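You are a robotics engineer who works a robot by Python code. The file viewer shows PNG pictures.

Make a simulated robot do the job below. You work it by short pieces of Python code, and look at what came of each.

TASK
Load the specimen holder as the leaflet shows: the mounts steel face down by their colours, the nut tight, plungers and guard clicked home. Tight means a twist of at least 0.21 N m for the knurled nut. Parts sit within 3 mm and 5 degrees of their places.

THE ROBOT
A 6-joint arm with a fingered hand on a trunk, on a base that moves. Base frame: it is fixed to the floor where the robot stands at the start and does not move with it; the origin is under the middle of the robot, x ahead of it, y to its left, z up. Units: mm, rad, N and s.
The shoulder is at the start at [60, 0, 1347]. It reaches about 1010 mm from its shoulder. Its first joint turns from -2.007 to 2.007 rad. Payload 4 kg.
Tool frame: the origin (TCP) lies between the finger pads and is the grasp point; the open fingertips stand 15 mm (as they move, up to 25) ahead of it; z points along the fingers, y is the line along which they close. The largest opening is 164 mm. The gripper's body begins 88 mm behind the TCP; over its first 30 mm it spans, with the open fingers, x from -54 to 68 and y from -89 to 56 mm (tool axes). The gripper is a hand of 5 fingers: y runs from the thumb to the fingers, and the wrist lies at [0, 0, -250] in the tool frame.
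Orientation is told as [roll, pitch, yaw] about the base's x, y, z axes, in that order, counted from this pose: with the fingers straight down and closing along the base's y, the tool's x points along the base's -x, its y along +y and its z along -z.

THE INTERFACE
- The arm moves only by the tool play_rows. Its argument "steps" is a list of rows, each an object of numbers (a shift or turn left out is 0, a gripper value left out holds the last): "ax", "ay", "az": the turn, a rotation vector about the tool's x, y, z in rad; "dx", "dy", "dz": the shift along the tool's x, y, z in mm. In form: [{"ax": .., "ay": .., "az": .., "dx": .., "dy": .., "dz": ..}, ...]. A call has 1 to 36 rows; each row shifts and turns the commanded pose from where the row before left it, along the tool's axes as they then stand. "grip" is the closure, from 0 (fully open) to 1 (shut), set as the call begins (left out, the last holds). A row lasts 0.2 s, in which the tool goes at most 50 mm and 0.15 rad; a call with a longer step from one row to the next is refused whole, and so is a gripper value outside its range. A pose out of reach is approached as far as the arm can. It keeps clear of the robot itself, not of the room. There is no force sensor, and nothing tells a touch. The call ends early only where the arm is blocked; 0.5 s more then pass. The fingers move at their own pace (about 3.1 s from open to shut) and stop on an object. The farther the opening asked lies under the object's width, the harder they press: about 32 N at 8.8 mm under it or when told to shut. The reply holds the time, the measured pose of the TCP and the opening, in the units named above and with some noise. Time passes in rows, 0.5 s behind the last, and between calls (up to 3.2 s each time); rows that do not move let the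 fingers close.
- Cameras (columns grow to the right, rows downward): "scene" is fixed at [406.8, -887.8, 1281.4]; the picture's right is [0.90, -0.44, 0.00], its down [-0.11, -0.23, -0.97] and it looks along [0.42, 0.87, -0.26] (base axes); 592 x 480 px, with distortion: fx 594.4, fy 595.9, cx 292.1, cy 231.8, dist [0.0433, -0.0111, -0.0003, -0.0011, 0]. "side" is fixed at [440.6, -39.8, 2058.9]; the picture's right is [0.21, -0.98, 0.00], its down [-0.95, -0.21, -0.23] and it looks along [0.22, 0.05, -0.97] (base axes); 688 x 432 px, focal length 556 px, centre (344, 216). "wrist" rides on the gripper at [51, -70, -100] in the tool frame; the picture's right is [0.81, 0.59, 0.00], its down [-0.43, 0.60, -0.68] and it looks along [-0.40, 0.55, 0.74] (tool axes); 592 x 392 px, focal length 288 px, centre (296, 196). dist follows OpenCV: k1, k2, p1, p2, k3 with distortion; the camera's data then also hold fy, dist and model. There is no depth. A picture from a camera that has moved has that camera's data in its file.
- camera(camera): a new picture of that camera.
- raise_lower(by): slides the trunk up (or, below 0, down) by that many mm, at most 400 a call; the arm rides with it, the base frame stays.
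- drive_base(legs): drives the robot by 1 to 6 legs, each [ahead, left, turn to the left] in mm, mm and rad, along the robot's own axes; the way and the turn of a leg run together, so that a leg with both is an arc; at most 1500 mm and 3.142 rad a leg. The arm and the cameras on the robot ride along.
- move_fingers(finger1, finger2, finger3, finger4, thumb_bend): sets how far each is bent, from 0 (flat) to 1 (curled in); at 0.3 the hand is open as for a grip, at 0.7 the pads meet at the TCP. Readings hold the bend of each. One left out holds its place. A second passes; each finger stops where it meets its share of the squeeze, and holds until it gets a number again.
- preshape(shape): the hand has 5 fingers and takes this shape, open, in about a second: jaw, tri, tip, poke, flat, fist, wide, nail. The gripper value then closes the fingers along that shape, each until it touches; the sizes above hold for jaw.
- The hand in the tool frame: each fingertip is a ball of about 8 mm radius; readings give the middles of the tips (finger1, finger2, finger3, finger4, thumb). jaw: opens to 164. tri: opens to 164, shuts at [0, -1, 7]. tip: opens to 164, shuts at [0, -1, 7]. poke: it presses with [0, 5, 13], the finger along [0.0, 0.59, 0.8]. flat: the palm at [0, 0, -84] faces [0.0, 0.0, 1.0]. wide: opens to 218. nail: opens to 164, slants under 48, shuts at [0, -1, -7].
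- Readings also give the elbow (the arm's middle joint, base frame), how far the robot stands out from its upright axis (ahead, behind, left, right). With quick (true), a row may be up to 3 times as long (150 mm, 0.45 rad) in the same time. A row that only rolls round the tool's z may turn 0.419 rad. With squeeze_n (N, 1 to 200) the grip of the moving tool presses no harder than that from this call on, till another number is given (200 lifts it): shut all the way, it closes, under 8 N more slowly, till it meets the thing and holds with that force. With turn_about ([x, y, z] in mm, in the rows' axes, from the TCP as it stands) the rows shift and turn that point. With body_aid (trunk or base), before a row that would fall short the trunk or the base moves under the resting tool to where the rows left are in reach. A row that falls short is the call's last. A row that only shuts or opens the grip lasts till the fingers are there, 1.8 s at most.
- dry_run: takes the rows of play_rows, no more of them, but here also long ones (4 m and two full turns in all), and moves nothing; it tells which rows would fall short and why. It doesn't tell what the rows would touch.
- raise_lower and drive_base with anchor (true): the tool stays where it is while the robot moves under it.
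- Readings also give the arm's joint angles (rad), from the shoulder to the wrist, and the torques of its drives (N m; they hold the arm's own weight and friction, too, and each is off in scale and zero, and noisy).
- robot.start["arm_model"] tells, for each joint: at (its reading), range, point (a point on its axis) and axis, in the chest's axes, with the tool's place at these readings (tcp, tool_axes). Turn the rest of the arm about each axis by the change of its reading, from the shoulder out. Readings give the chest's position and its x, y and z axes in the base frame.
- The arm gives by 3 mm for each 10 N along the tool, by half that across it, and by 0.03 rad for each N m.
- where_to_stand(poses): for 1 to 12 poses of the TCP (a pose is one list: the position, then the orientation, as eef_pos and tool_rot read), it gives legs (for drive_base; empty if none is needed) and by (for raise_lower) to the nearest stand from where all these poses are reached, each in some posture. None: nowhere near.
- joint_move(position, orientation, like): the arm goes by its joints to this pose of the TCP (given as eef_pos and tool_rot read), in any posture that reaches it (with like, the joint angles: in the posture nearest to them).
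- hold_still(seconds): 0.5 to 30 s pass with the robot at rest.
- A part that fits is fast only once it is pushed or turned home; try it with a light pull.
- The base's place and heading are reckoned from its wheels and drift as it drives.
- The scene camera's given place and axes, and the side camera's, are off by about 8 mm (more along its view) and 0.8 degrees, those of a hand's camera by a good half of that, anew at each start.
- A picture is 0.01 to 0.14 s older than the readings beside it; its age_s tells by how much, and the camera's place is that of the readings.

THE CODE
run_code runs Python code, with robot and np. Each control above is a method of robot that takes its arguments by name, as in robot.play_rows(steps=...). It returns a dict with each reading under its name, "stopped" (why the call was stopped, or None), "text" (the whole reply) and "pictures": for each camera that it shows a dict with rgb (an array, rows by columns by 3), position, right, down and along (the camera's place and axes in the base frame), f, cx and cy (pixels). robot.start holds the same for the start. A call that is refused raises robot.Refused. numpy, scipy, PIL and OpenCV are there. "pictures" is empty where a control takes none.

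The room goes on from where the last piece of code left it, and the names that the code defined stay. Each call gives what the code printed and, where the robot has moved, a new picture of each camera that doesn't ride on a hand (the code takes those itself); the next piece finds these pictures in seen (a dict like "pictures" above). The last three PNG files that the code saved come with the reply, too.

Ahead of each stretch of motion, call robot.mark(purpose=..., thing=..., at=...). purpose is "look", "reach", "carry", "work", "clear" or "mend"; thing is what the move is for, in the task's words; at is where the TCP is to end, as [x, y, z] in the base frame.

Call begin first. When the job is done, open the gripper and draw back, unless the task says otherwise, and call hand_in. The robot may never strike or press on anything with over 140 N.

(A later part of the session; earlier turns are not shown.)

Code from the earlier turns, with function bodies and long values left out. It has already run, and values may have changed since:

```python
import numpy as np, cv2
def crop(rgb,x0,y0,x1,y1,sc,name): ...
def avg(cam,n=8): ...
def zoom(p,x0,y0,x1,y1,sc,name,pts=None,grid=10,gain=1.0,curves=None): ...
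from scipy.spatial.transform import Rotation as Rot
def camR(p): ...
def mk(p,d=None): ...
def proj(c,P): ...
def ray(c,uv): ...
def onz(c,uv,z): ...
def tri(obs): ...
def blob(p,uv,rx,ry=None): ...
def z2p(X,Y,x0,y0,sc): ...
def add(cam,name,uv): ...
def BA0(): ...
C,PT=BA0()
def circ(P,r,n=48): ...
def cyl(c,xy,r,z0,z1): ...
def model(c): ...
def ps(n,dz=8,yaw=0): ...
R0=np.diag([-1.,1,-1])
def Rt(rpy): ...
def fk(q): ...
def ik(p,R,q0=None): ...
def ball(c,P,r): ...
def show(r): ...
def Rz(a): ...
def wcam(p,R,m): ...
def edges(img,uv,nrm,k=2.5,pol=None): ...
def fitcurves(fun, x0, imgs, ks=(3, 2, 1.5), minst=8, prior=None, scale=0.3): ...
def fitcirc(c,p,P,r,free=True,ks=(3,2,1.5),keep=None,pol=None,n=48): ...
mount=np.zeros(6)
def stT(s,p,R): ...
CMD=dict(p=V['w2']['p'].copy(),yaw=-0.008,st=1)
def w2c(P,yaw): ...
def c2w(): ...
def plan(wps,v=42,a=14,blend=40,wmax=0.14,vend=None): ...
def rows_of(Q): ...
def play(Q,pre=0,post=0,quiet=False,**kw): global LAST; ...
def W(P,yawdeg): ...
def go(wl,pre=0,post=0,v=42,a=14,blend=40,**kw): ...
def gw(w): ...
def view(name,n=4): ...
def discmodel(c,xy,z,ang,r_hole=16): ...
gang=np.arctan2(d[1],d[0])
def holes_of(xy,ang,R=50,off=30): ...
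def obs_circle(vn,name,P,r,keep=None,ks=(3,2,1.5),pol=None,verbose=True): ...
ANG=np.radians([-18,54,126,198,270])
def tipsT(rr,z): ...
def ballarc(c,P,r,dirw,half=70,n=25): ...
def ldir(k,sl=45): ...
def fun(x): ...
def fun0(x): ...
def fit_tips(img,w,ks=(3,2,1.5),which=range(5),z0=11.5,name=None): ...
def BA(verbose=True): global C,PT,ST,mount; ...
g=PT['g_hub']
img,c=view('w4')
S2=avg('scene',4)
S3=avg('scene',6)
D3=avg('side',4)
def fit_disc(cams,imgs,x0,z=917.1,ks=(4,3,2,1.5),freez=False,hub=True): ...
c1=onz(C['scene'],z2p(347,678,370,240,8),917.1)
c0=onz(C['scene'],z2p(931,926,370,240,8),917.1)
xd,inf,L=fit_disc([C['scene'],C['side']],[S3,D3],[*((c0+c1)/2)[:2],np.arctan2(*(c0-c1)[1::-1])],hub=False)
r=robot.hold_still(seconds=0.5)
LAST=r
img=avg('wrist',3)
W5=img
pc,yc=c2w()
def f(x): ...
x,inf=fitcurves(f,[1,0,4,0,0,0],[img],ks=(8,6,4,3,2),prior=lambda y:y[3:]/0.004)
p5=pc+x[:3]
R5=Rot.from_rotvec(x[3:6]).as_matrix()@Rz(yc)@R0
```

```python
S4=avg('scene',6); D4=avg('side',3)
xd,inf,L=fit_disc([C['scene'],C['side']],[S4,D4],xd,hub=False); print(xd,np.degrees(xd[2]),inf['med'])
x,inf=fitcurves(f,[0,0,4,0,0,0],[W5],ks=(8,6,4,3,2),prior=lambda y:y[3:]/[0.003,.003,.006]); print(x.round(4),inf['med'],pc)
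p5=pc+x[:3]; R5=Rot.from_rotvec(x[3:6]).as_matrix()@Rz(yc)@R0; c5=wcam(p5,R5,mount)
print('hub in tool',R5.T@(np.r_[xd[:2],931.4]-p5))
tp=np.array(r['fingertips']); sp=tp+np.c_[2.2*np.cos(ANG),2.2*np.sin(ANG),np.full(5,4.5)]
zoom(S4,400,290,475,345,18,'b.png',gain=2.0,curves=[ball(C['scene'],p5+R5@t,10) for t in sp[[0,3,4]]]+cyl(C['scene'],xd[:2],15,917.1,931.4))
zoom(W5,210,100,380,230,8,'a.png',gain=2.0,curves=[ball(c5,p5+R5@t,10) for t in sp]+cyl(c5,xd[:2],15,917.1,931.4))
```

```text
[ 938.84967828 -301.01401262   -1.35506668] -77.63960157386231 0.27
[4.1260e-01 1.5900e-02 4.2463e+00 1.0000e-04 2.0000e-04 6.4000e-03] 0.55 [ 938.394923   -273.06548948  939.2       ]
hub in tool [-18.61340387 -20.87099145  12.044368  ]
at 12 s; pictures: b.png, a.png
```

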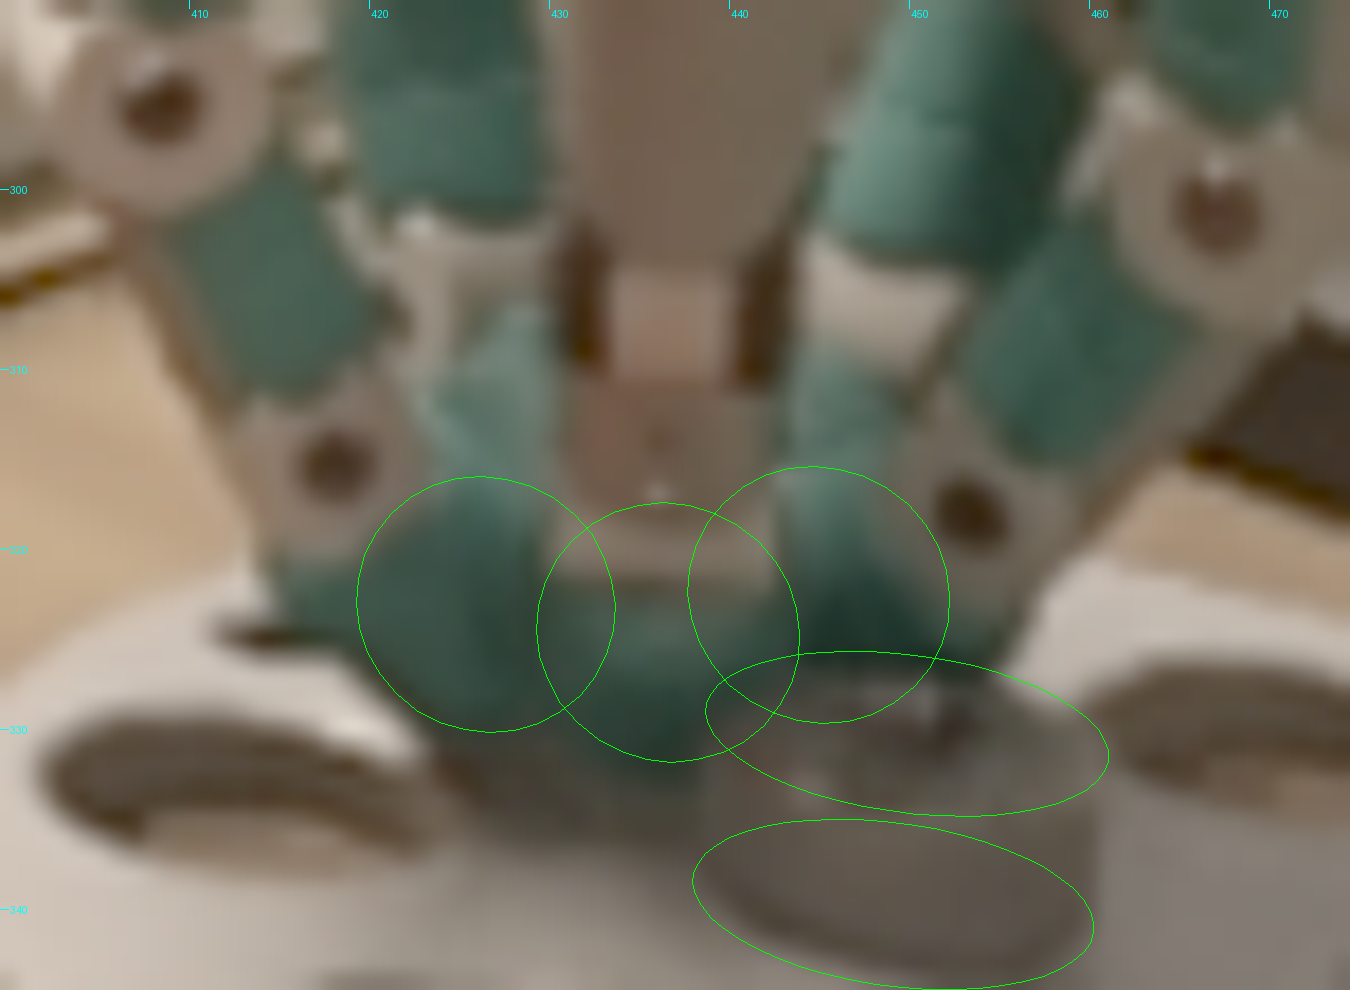

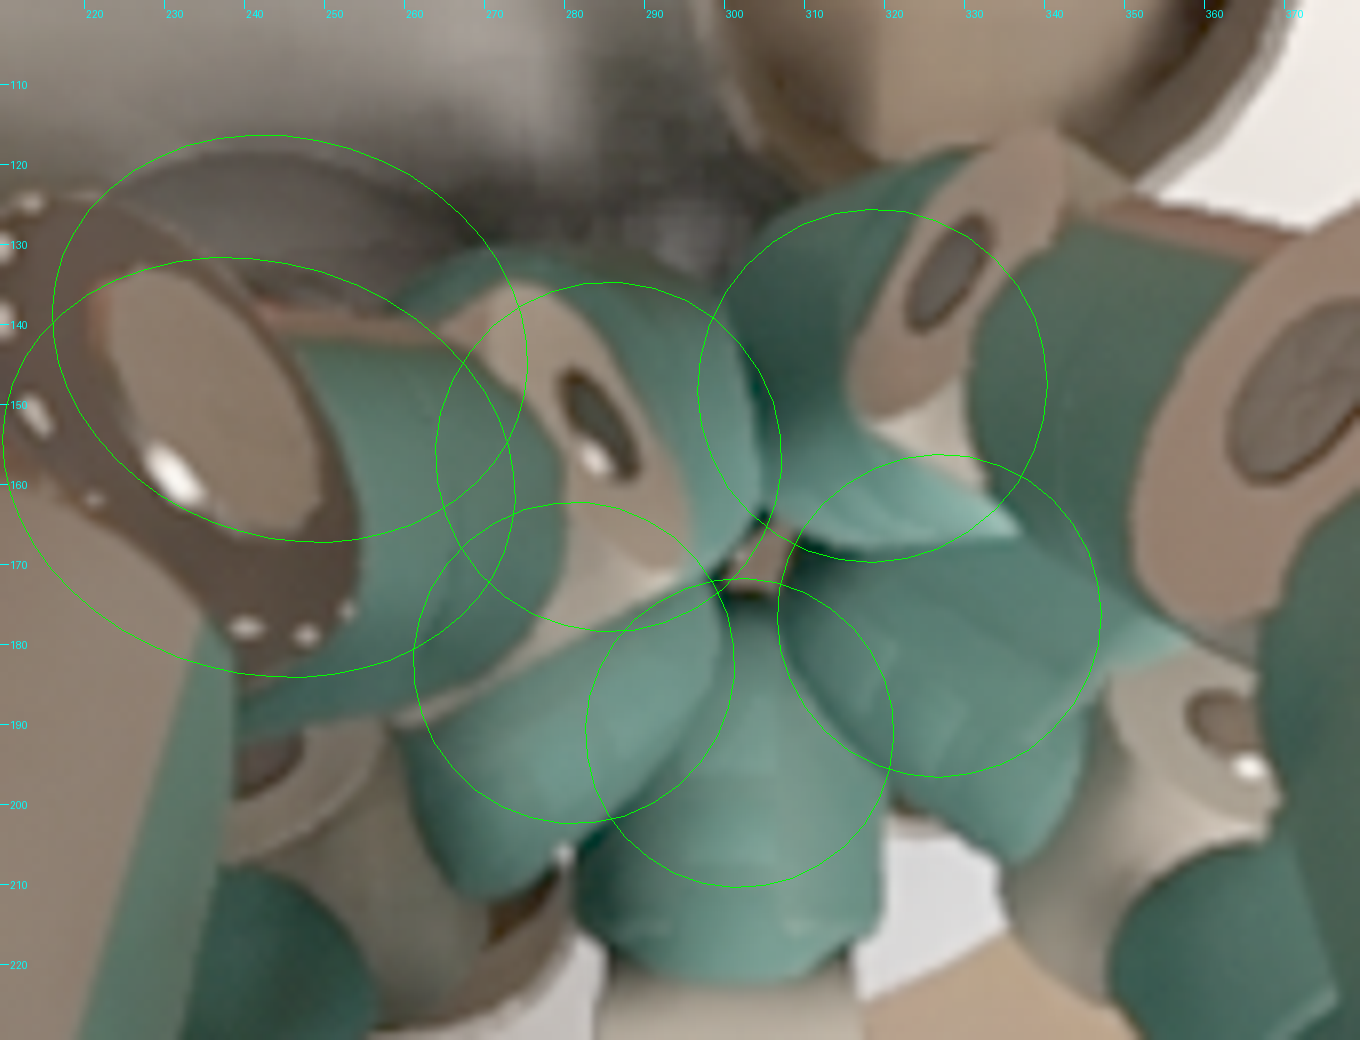

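```python
pc,yc=c2w()
go([[pc[0],pc[1],955,-42]],v=12,a=8)
go([[xd[0],xd[1],958,-42],[xd[0],xd[1],933,-42]],v=10,a=6,blend=6,grip=gw(46))
print(LAST['fingertips'])
img,c=view('w6',3)
def fit_pose_disc(img,xd,z,x0=None,ks=(6,4,3,2)):
    pc,yc=c2w()
    def f(x):
        c=wcam(pc+x[:3],Rot.from_rotvec(x[3:6]).as_matrix()@Rz(yc)@R0,mount)
        m=discmodel(c,xd[:2],z,xd[2],16.7); return [(0,u,None,None) for j,u in enumerate(m)]
    x,inf=fitcurves(f,np.zeros(6) if x0 is None else x0,[img],ks=ks,prior=lambda y:y[3:]/[0.003,.003,.006]); return x,inf,[l[1] for l in f(x)]
x,inf,cv=fit_pose_disc(img,xd,917.1); print(x.round(4),inf['med'])
zoom(img,120,0,480,300,4,'a.png',grid=20,gain=1.5,curves=cv)
S5=avg('scene',4); zoom(S5,390,270,510,370,10,'b.png',gain=1.7)
```

```text
t 13.6 rows 3 cmd(w) [ 938.4 -273.1  955. ] -42.0 read-cmd [-2.7 -1.5  0.2] [-0.005  0.003] 0.003 w 0.0 tq [0.41, -23.97, 0.52, -6.98, -0.11, -0.15, 0.19]
t 15.4 rows 7 cmd(w) [ 938.8 -301.   933. ] -42.0 read-cmd [-0.5 -0.8  4.7] [-0.002  0.   ] 0.006 w 46.2 tq [1.06, -15.01, 0.56, -3.8, -0.32, -0.45, 0.14]
[[29.0, -9.4, 5.5], [17.9, 25.8, 6.5], [-17.7, 24.9, 5.9], [-29.7, -9.5, 6.2], [0.0, -29.6, 5.9]]
[ 6.5210e-01 -1.0510e+00  5.1099e+00  1.8000e-02  2.0000e-04  1.2400e-02] 0.67
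at 15 s; pictures: scene, side, a.png, b.png
```

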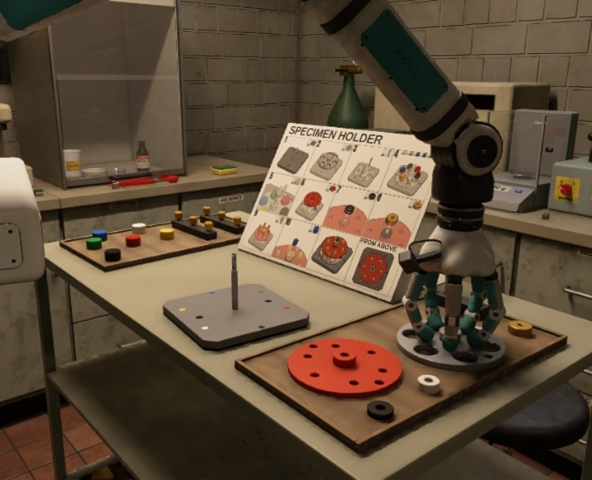

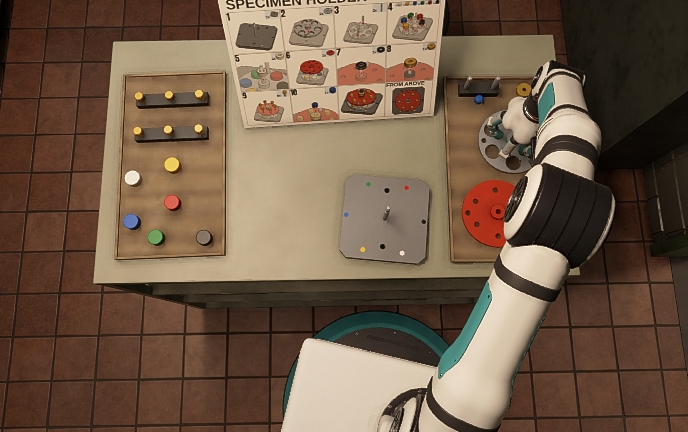

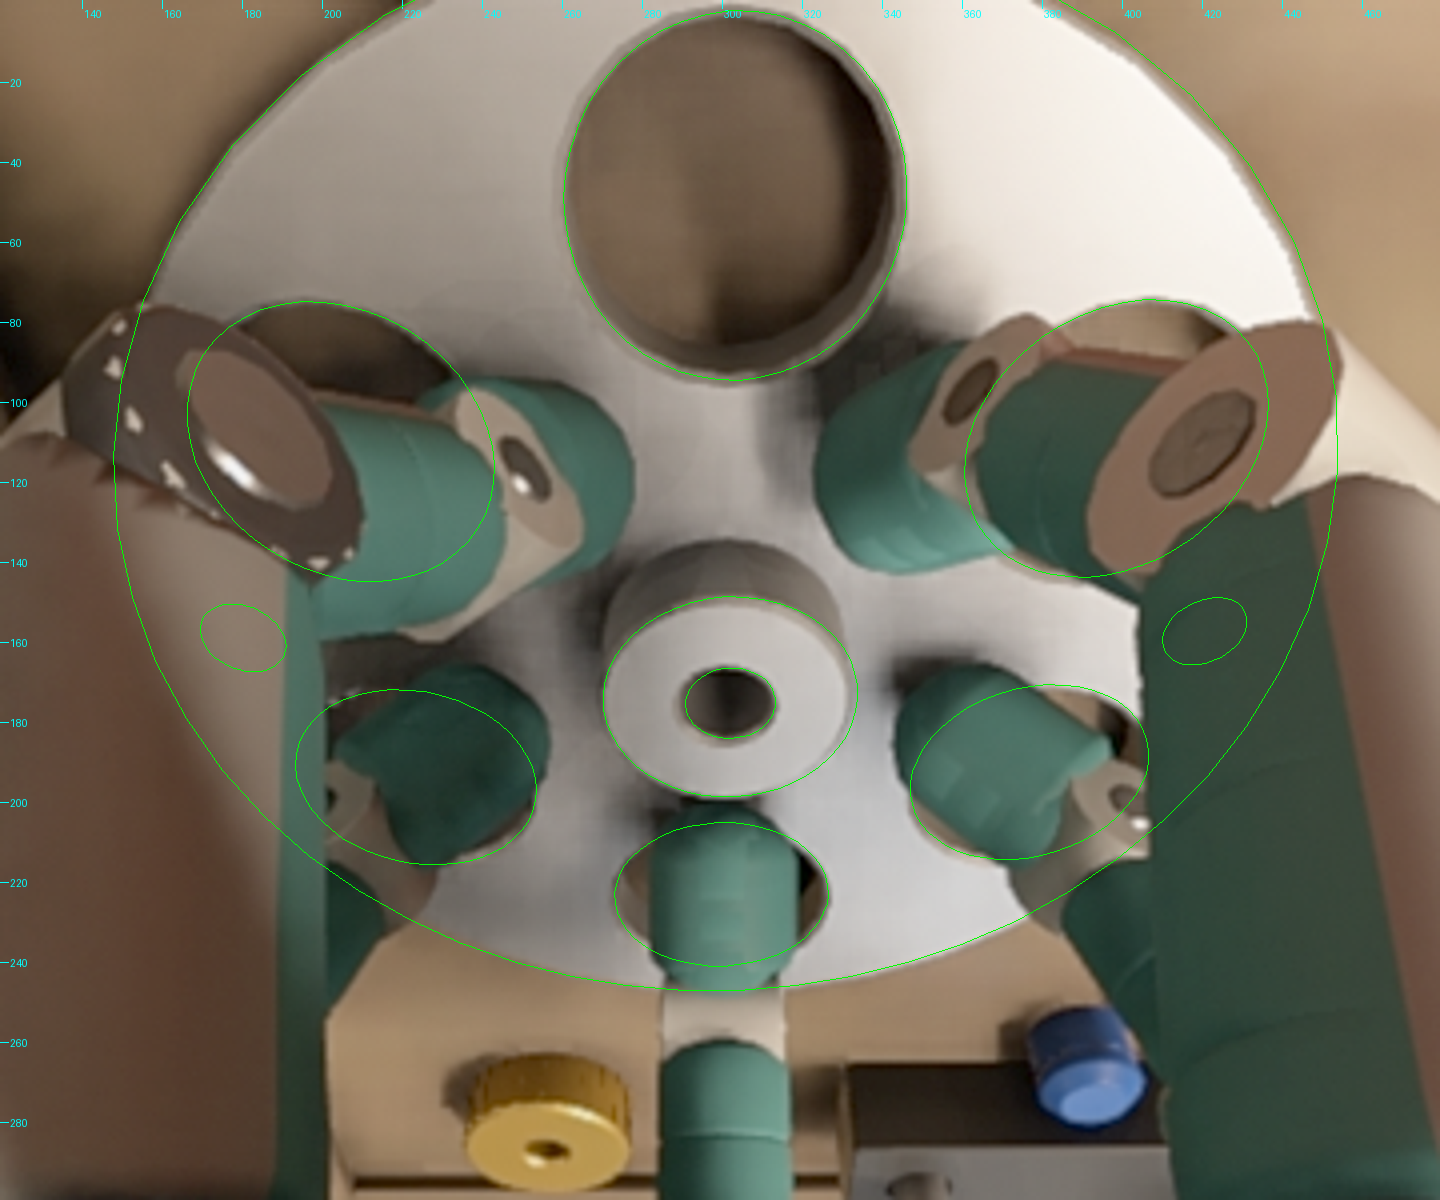

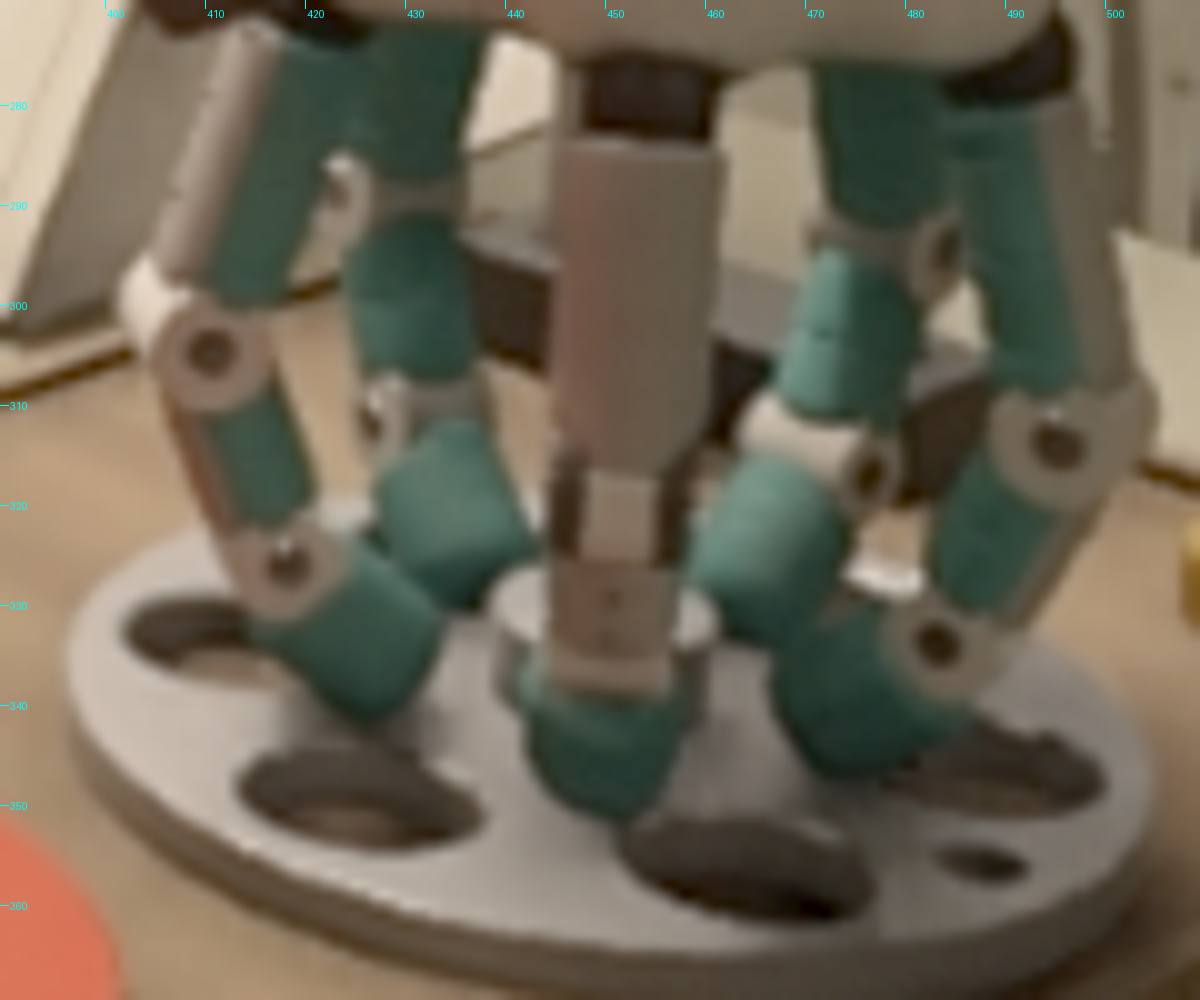

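```python
pc,yc=c2w()
go([[pc[0],pc[1],936.5,-42]],v=10,a=6,post=4,grip=gw(25),squeeze_n=12)
print(LAST['fingertips'],LAST['bend'])
img,c=view('w7',1); img,c=view('w7',3)
x,inf,cv=fit_pose_disc(img,xd,917.1); print(x.round(4),inf['med'])
zoom(img,120,0,480,300,4,'a.png',grid=20,gain=1.5,curves=cv)
S5=avg('scene',4); zoom(S5,390,270,510,370,10,'b.png',gain=1.7)
```

```text
t 16.9 rows 6 cmd(w) [ 938.8 -301.   936.5] -42.0 read-cmd [-0.5 -0.4  0.8] [-0.004  0.   ] 0.008 w 30.8 tq [1.25, -22.67, 0.57, -6.05, -0.47, -0.18, 0.21]
[[19.5, -6.8, 5.0], [12.3, 16.6, 4.3], [-11.4, 16.4, 5.1], [-18.8, -5.1, 4.0], [0.1, -19.8, 5.1]] [0.65, 0.65, 0.65, 0.65, 0.63]
[ 7.579e-01 -3.517e-01 -1.869e-01 -1.000e-04 -6.000e-04  1.050e-02] 0.65
at 17 s; pictures: scene, side, a.png, b.png
```

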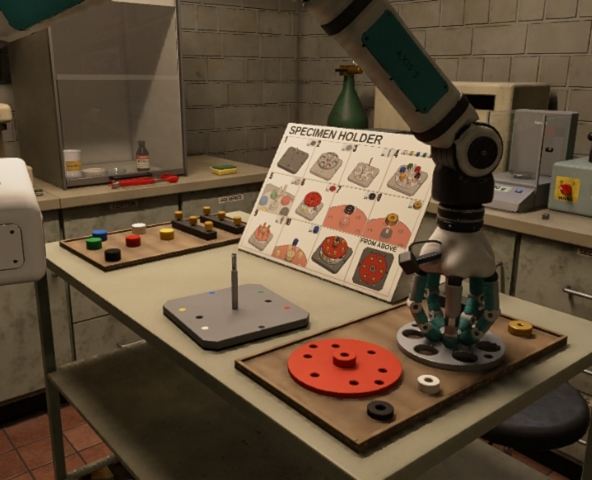

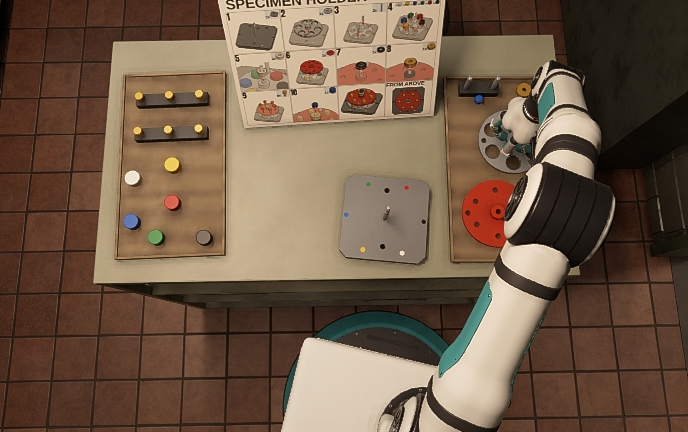

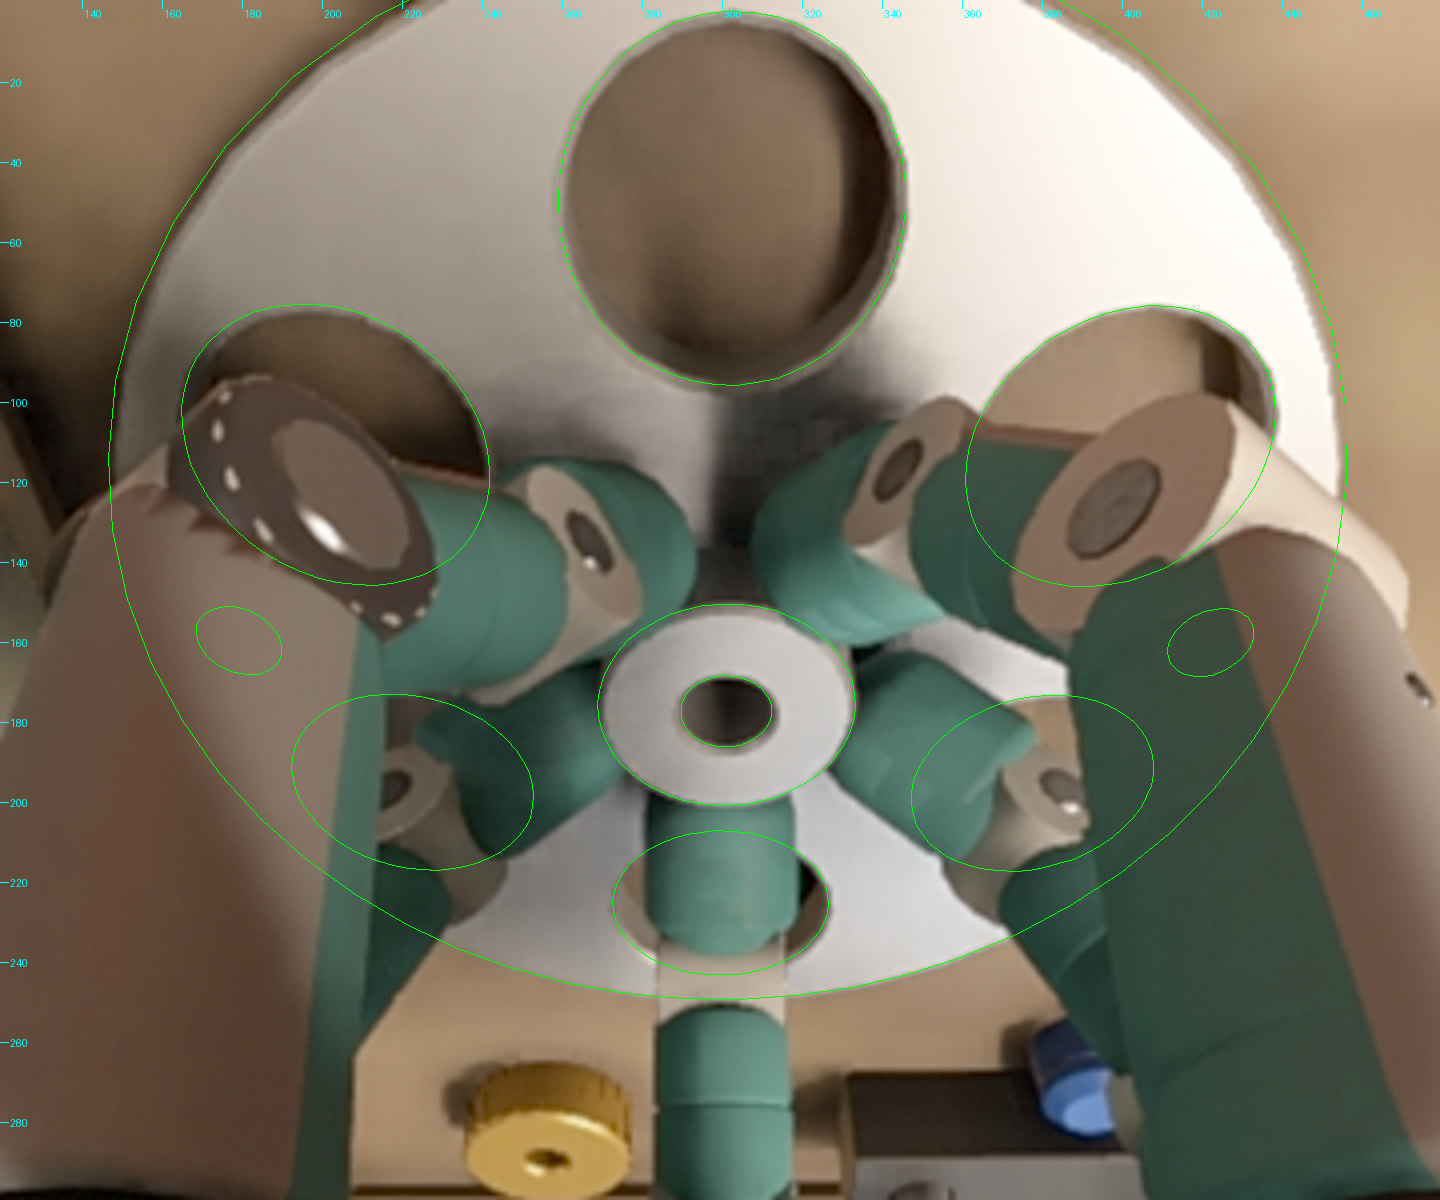

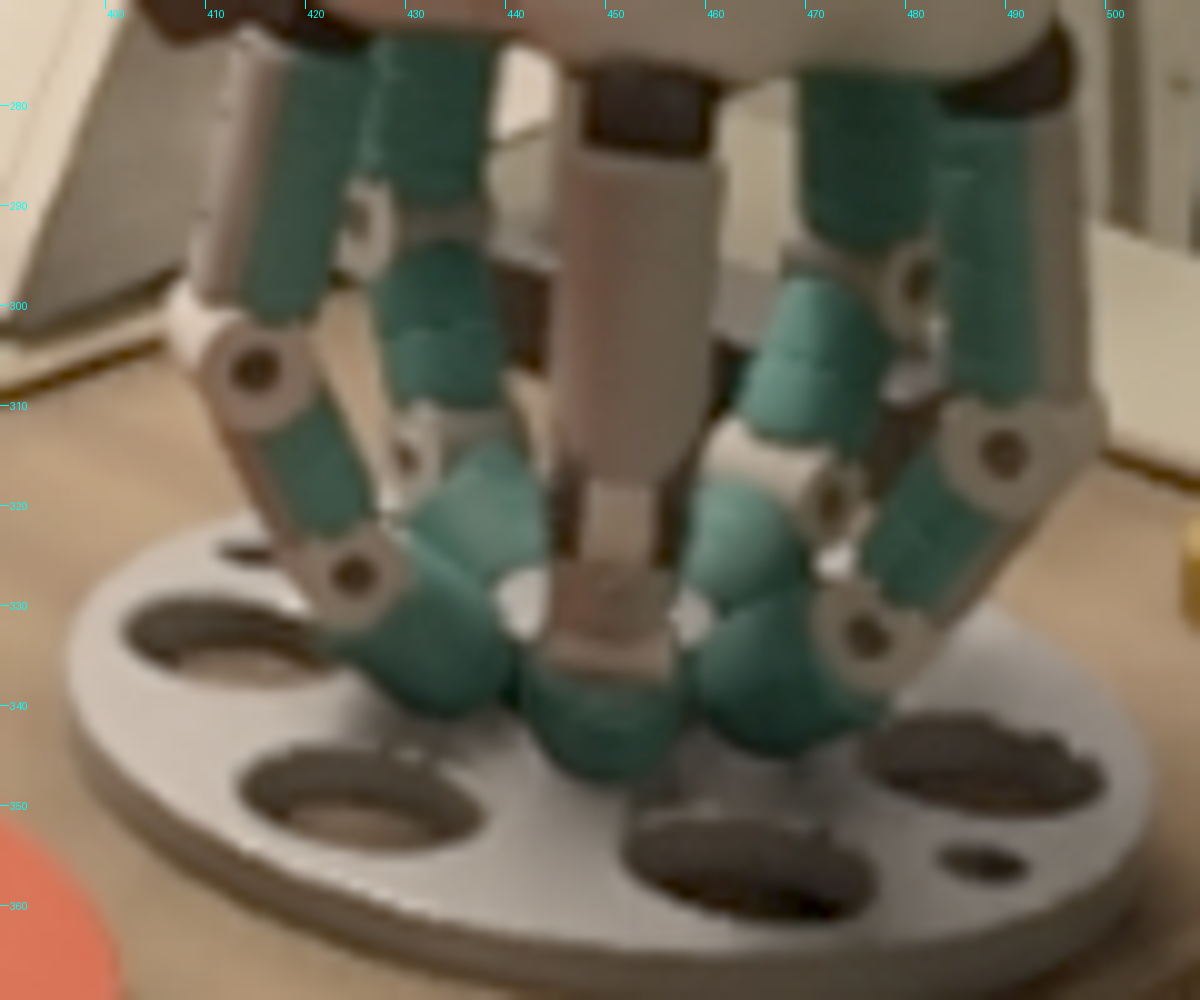

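```python
robot.mark(purpose='carry',thing='grey holder disc',at=[709,-66,945])
pc,yc=c2w()
go([[pc[0],pc[1],956,-42]],v=8,a=5)
print(LAST['fingertips'],LAST['bend'])
img,c=view('w8',3)
# disc pose in the tool frame
def disc_curves(c,x,kind='grey'):
    M=Rot.from_rotvec([x[4],x[5],0]).as_matrix(); P0=np.array(x[:3]); T=lambda P:proj(c,P0+P@M.T); L=[]
    if kind=='grey':
        L=[T(circ([0,0,0],DR[0],96)),T(circ([0,0,14.3],DR[1])),T(circ([0,0,14.3],DR[2]))]
        for k in range(6): a=x[3]+np.radians(30+60*k); L.append(T(circ([50*np.cos(a),50*np.sin(a),0],DR[3])))
        for k in range(2): a=x[3]+np.pi*k; L.append(T(circ([61*np.cos(a),61*np.sin(a),0],5.6)))
    return L
DR=[72.2,14.0,5.9,17.0]
pc,yc=c2w()
def fit_held(c,img,x0,kind='grey',ks=(5,3,2,1.5),tilt=0.02):
    f=lambda x:[(0,u,None,None) for u in disc_curves(c,x,kind)]
    x,inf=fitcurves(f,x0,[img],ks=ks,prior=lambda y:np.array(y[4:6])/tilt); return x,inf,[l[1] for l in f(x)]
x,inf,cv=fit_held(c,img,[pc[0]-0.7,pc[1],pc[2]-19.3,xd[2]-0.01,0,0]); print((x[:3]-pc).round(2),np.degrees(x[3]).round(2),x[4:].round(4),inf['med'])
zoom(img,120,0,480,300,4,'a.png',grid=20,gain=1.5,curves=cv)
S5=avg('scene',4); zoom(S5,380,260,520,375,9,'b.png',gain=1.7,curves=disc_curves(C['scene'],x)[:1])
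```

```text
t 18.2 rows 4 cmd(w) [ 938.8 -301.   956. ] -42.0 read-cmd [-0.4 -1.1  3.3] [-0.002 -0.002] 0.006 w 27.6 tq [0.04, -23.07, 0.59, -6.97, -0.17, -0.17, 0.24]
[[9.6, -3.5, 1.1], [7.7, 7.9, -0.7], [-6.2, 7.5, 0.3], [-10.0, -4.0, -0.2], [-0.3, -11.4, 0.8]] [0.71, 0.71, 0.72, 0.71, 0.65]
[ -1.     0.53 -19.33] -79.19 [-0.0018  0.009 ] 0.6
at 18 s; pictures: scene, side, a.png, b.png
```

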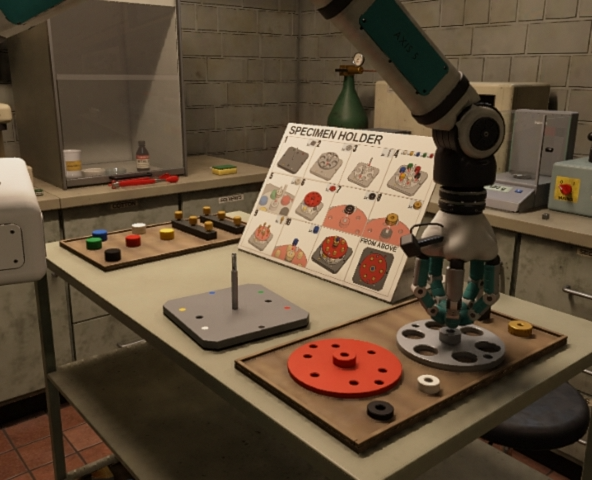

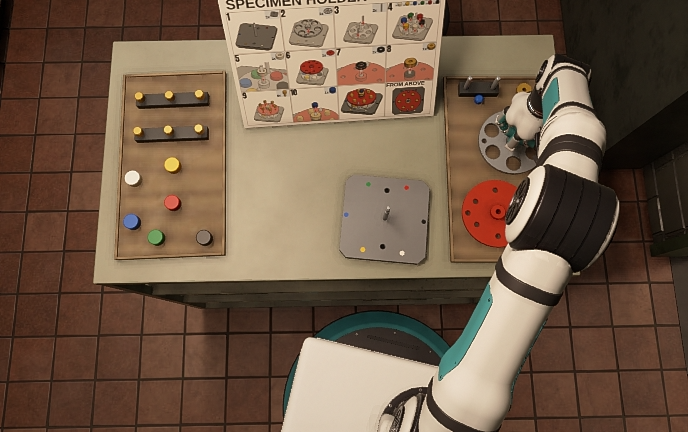

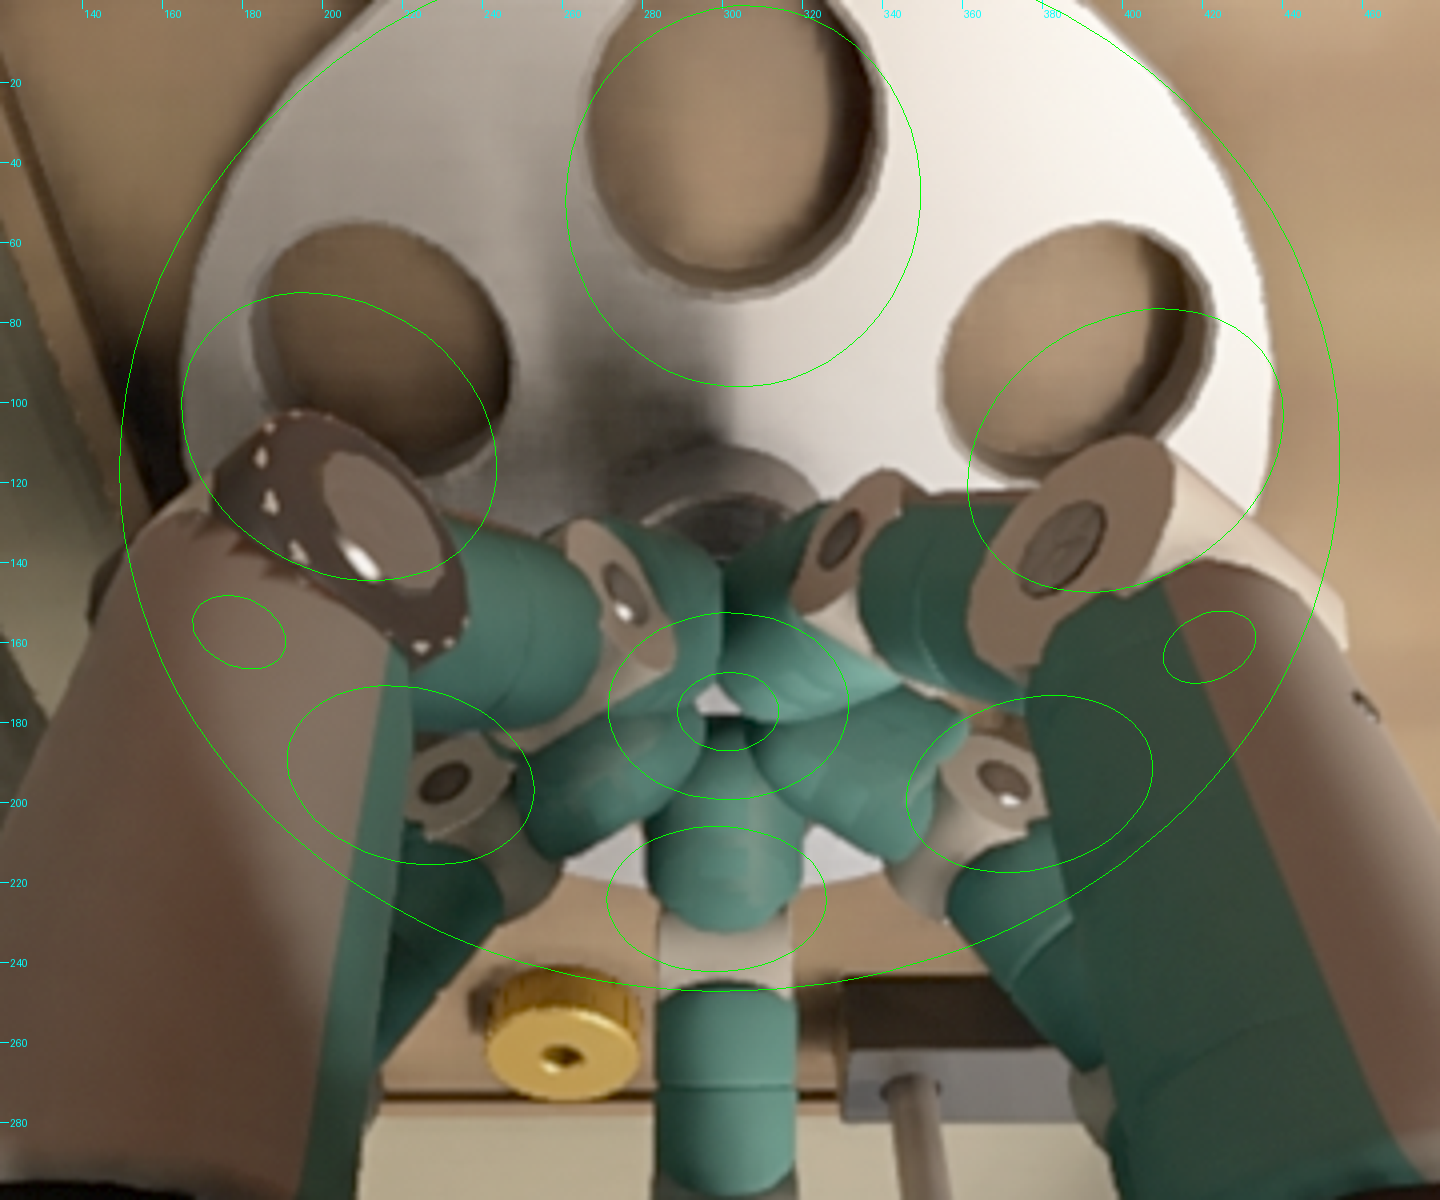

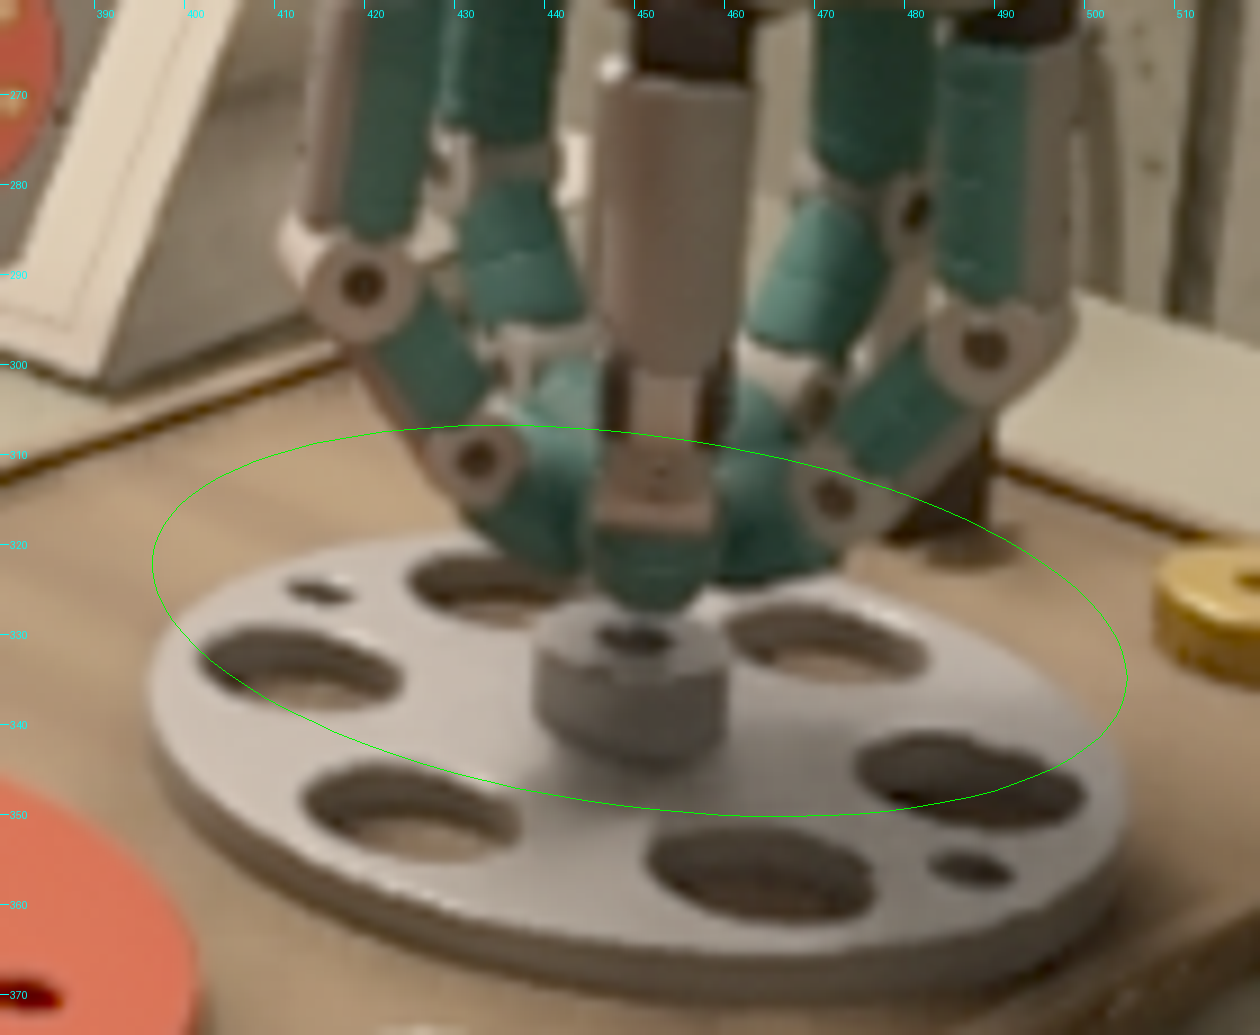

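```python
robot.mark(purpose='mend',thing='grey holder disc',at=[939,-301,935])
r=robot.preshape(shape='nail'); print(r['fingertips'],r['bend'],r['grip_width'])
r=play([np.r_[CMD['p'],CMD['yaw']]],post=11,grip=gw(40),squeeze_n=12); print(r['fingertips'],r['bend'])
img,c=view('w9',3)
zoom(img,0,0,592,392,2.5,'a.png',grid=50,gain=1.3)
S6=avg('scene',4); zoom(S6,340,210,560,375,7,'b.png',gain=1.7)
```

```text
[[105.9, -33.7, -4.7], [50.4, 69.3, 7.9], [-49.6, 68.9, 9.4], [-107.1, -35.2, -6.5], [0.5, -86.6, 7.5]] [0.13, 0.32, 0.32, 0.11, 0.32] 156.7
t 24.3 rows 12 cmd(w) [ 938.8 -301.   956. ] -42.0 read-cmd [-1.2  0.1  0.4] [-0.004  0.   ] 0.006 w 39.9 tq [0.3, -24.33, 0.41, -7.06, -0.13, -0.07, 0.17]
[[112.9, -37.0, -11.4], [17.0, 23.1, -6.4], [-17.4, 21.8, -7.3], [-113.4, -36.1, -11.2], [0.4, -27.7, -6.8]] [0.0, 0.65, 0.65, 0.0, 0.54]
at 24 s; pictures: scene, side, a.png, b.png
```

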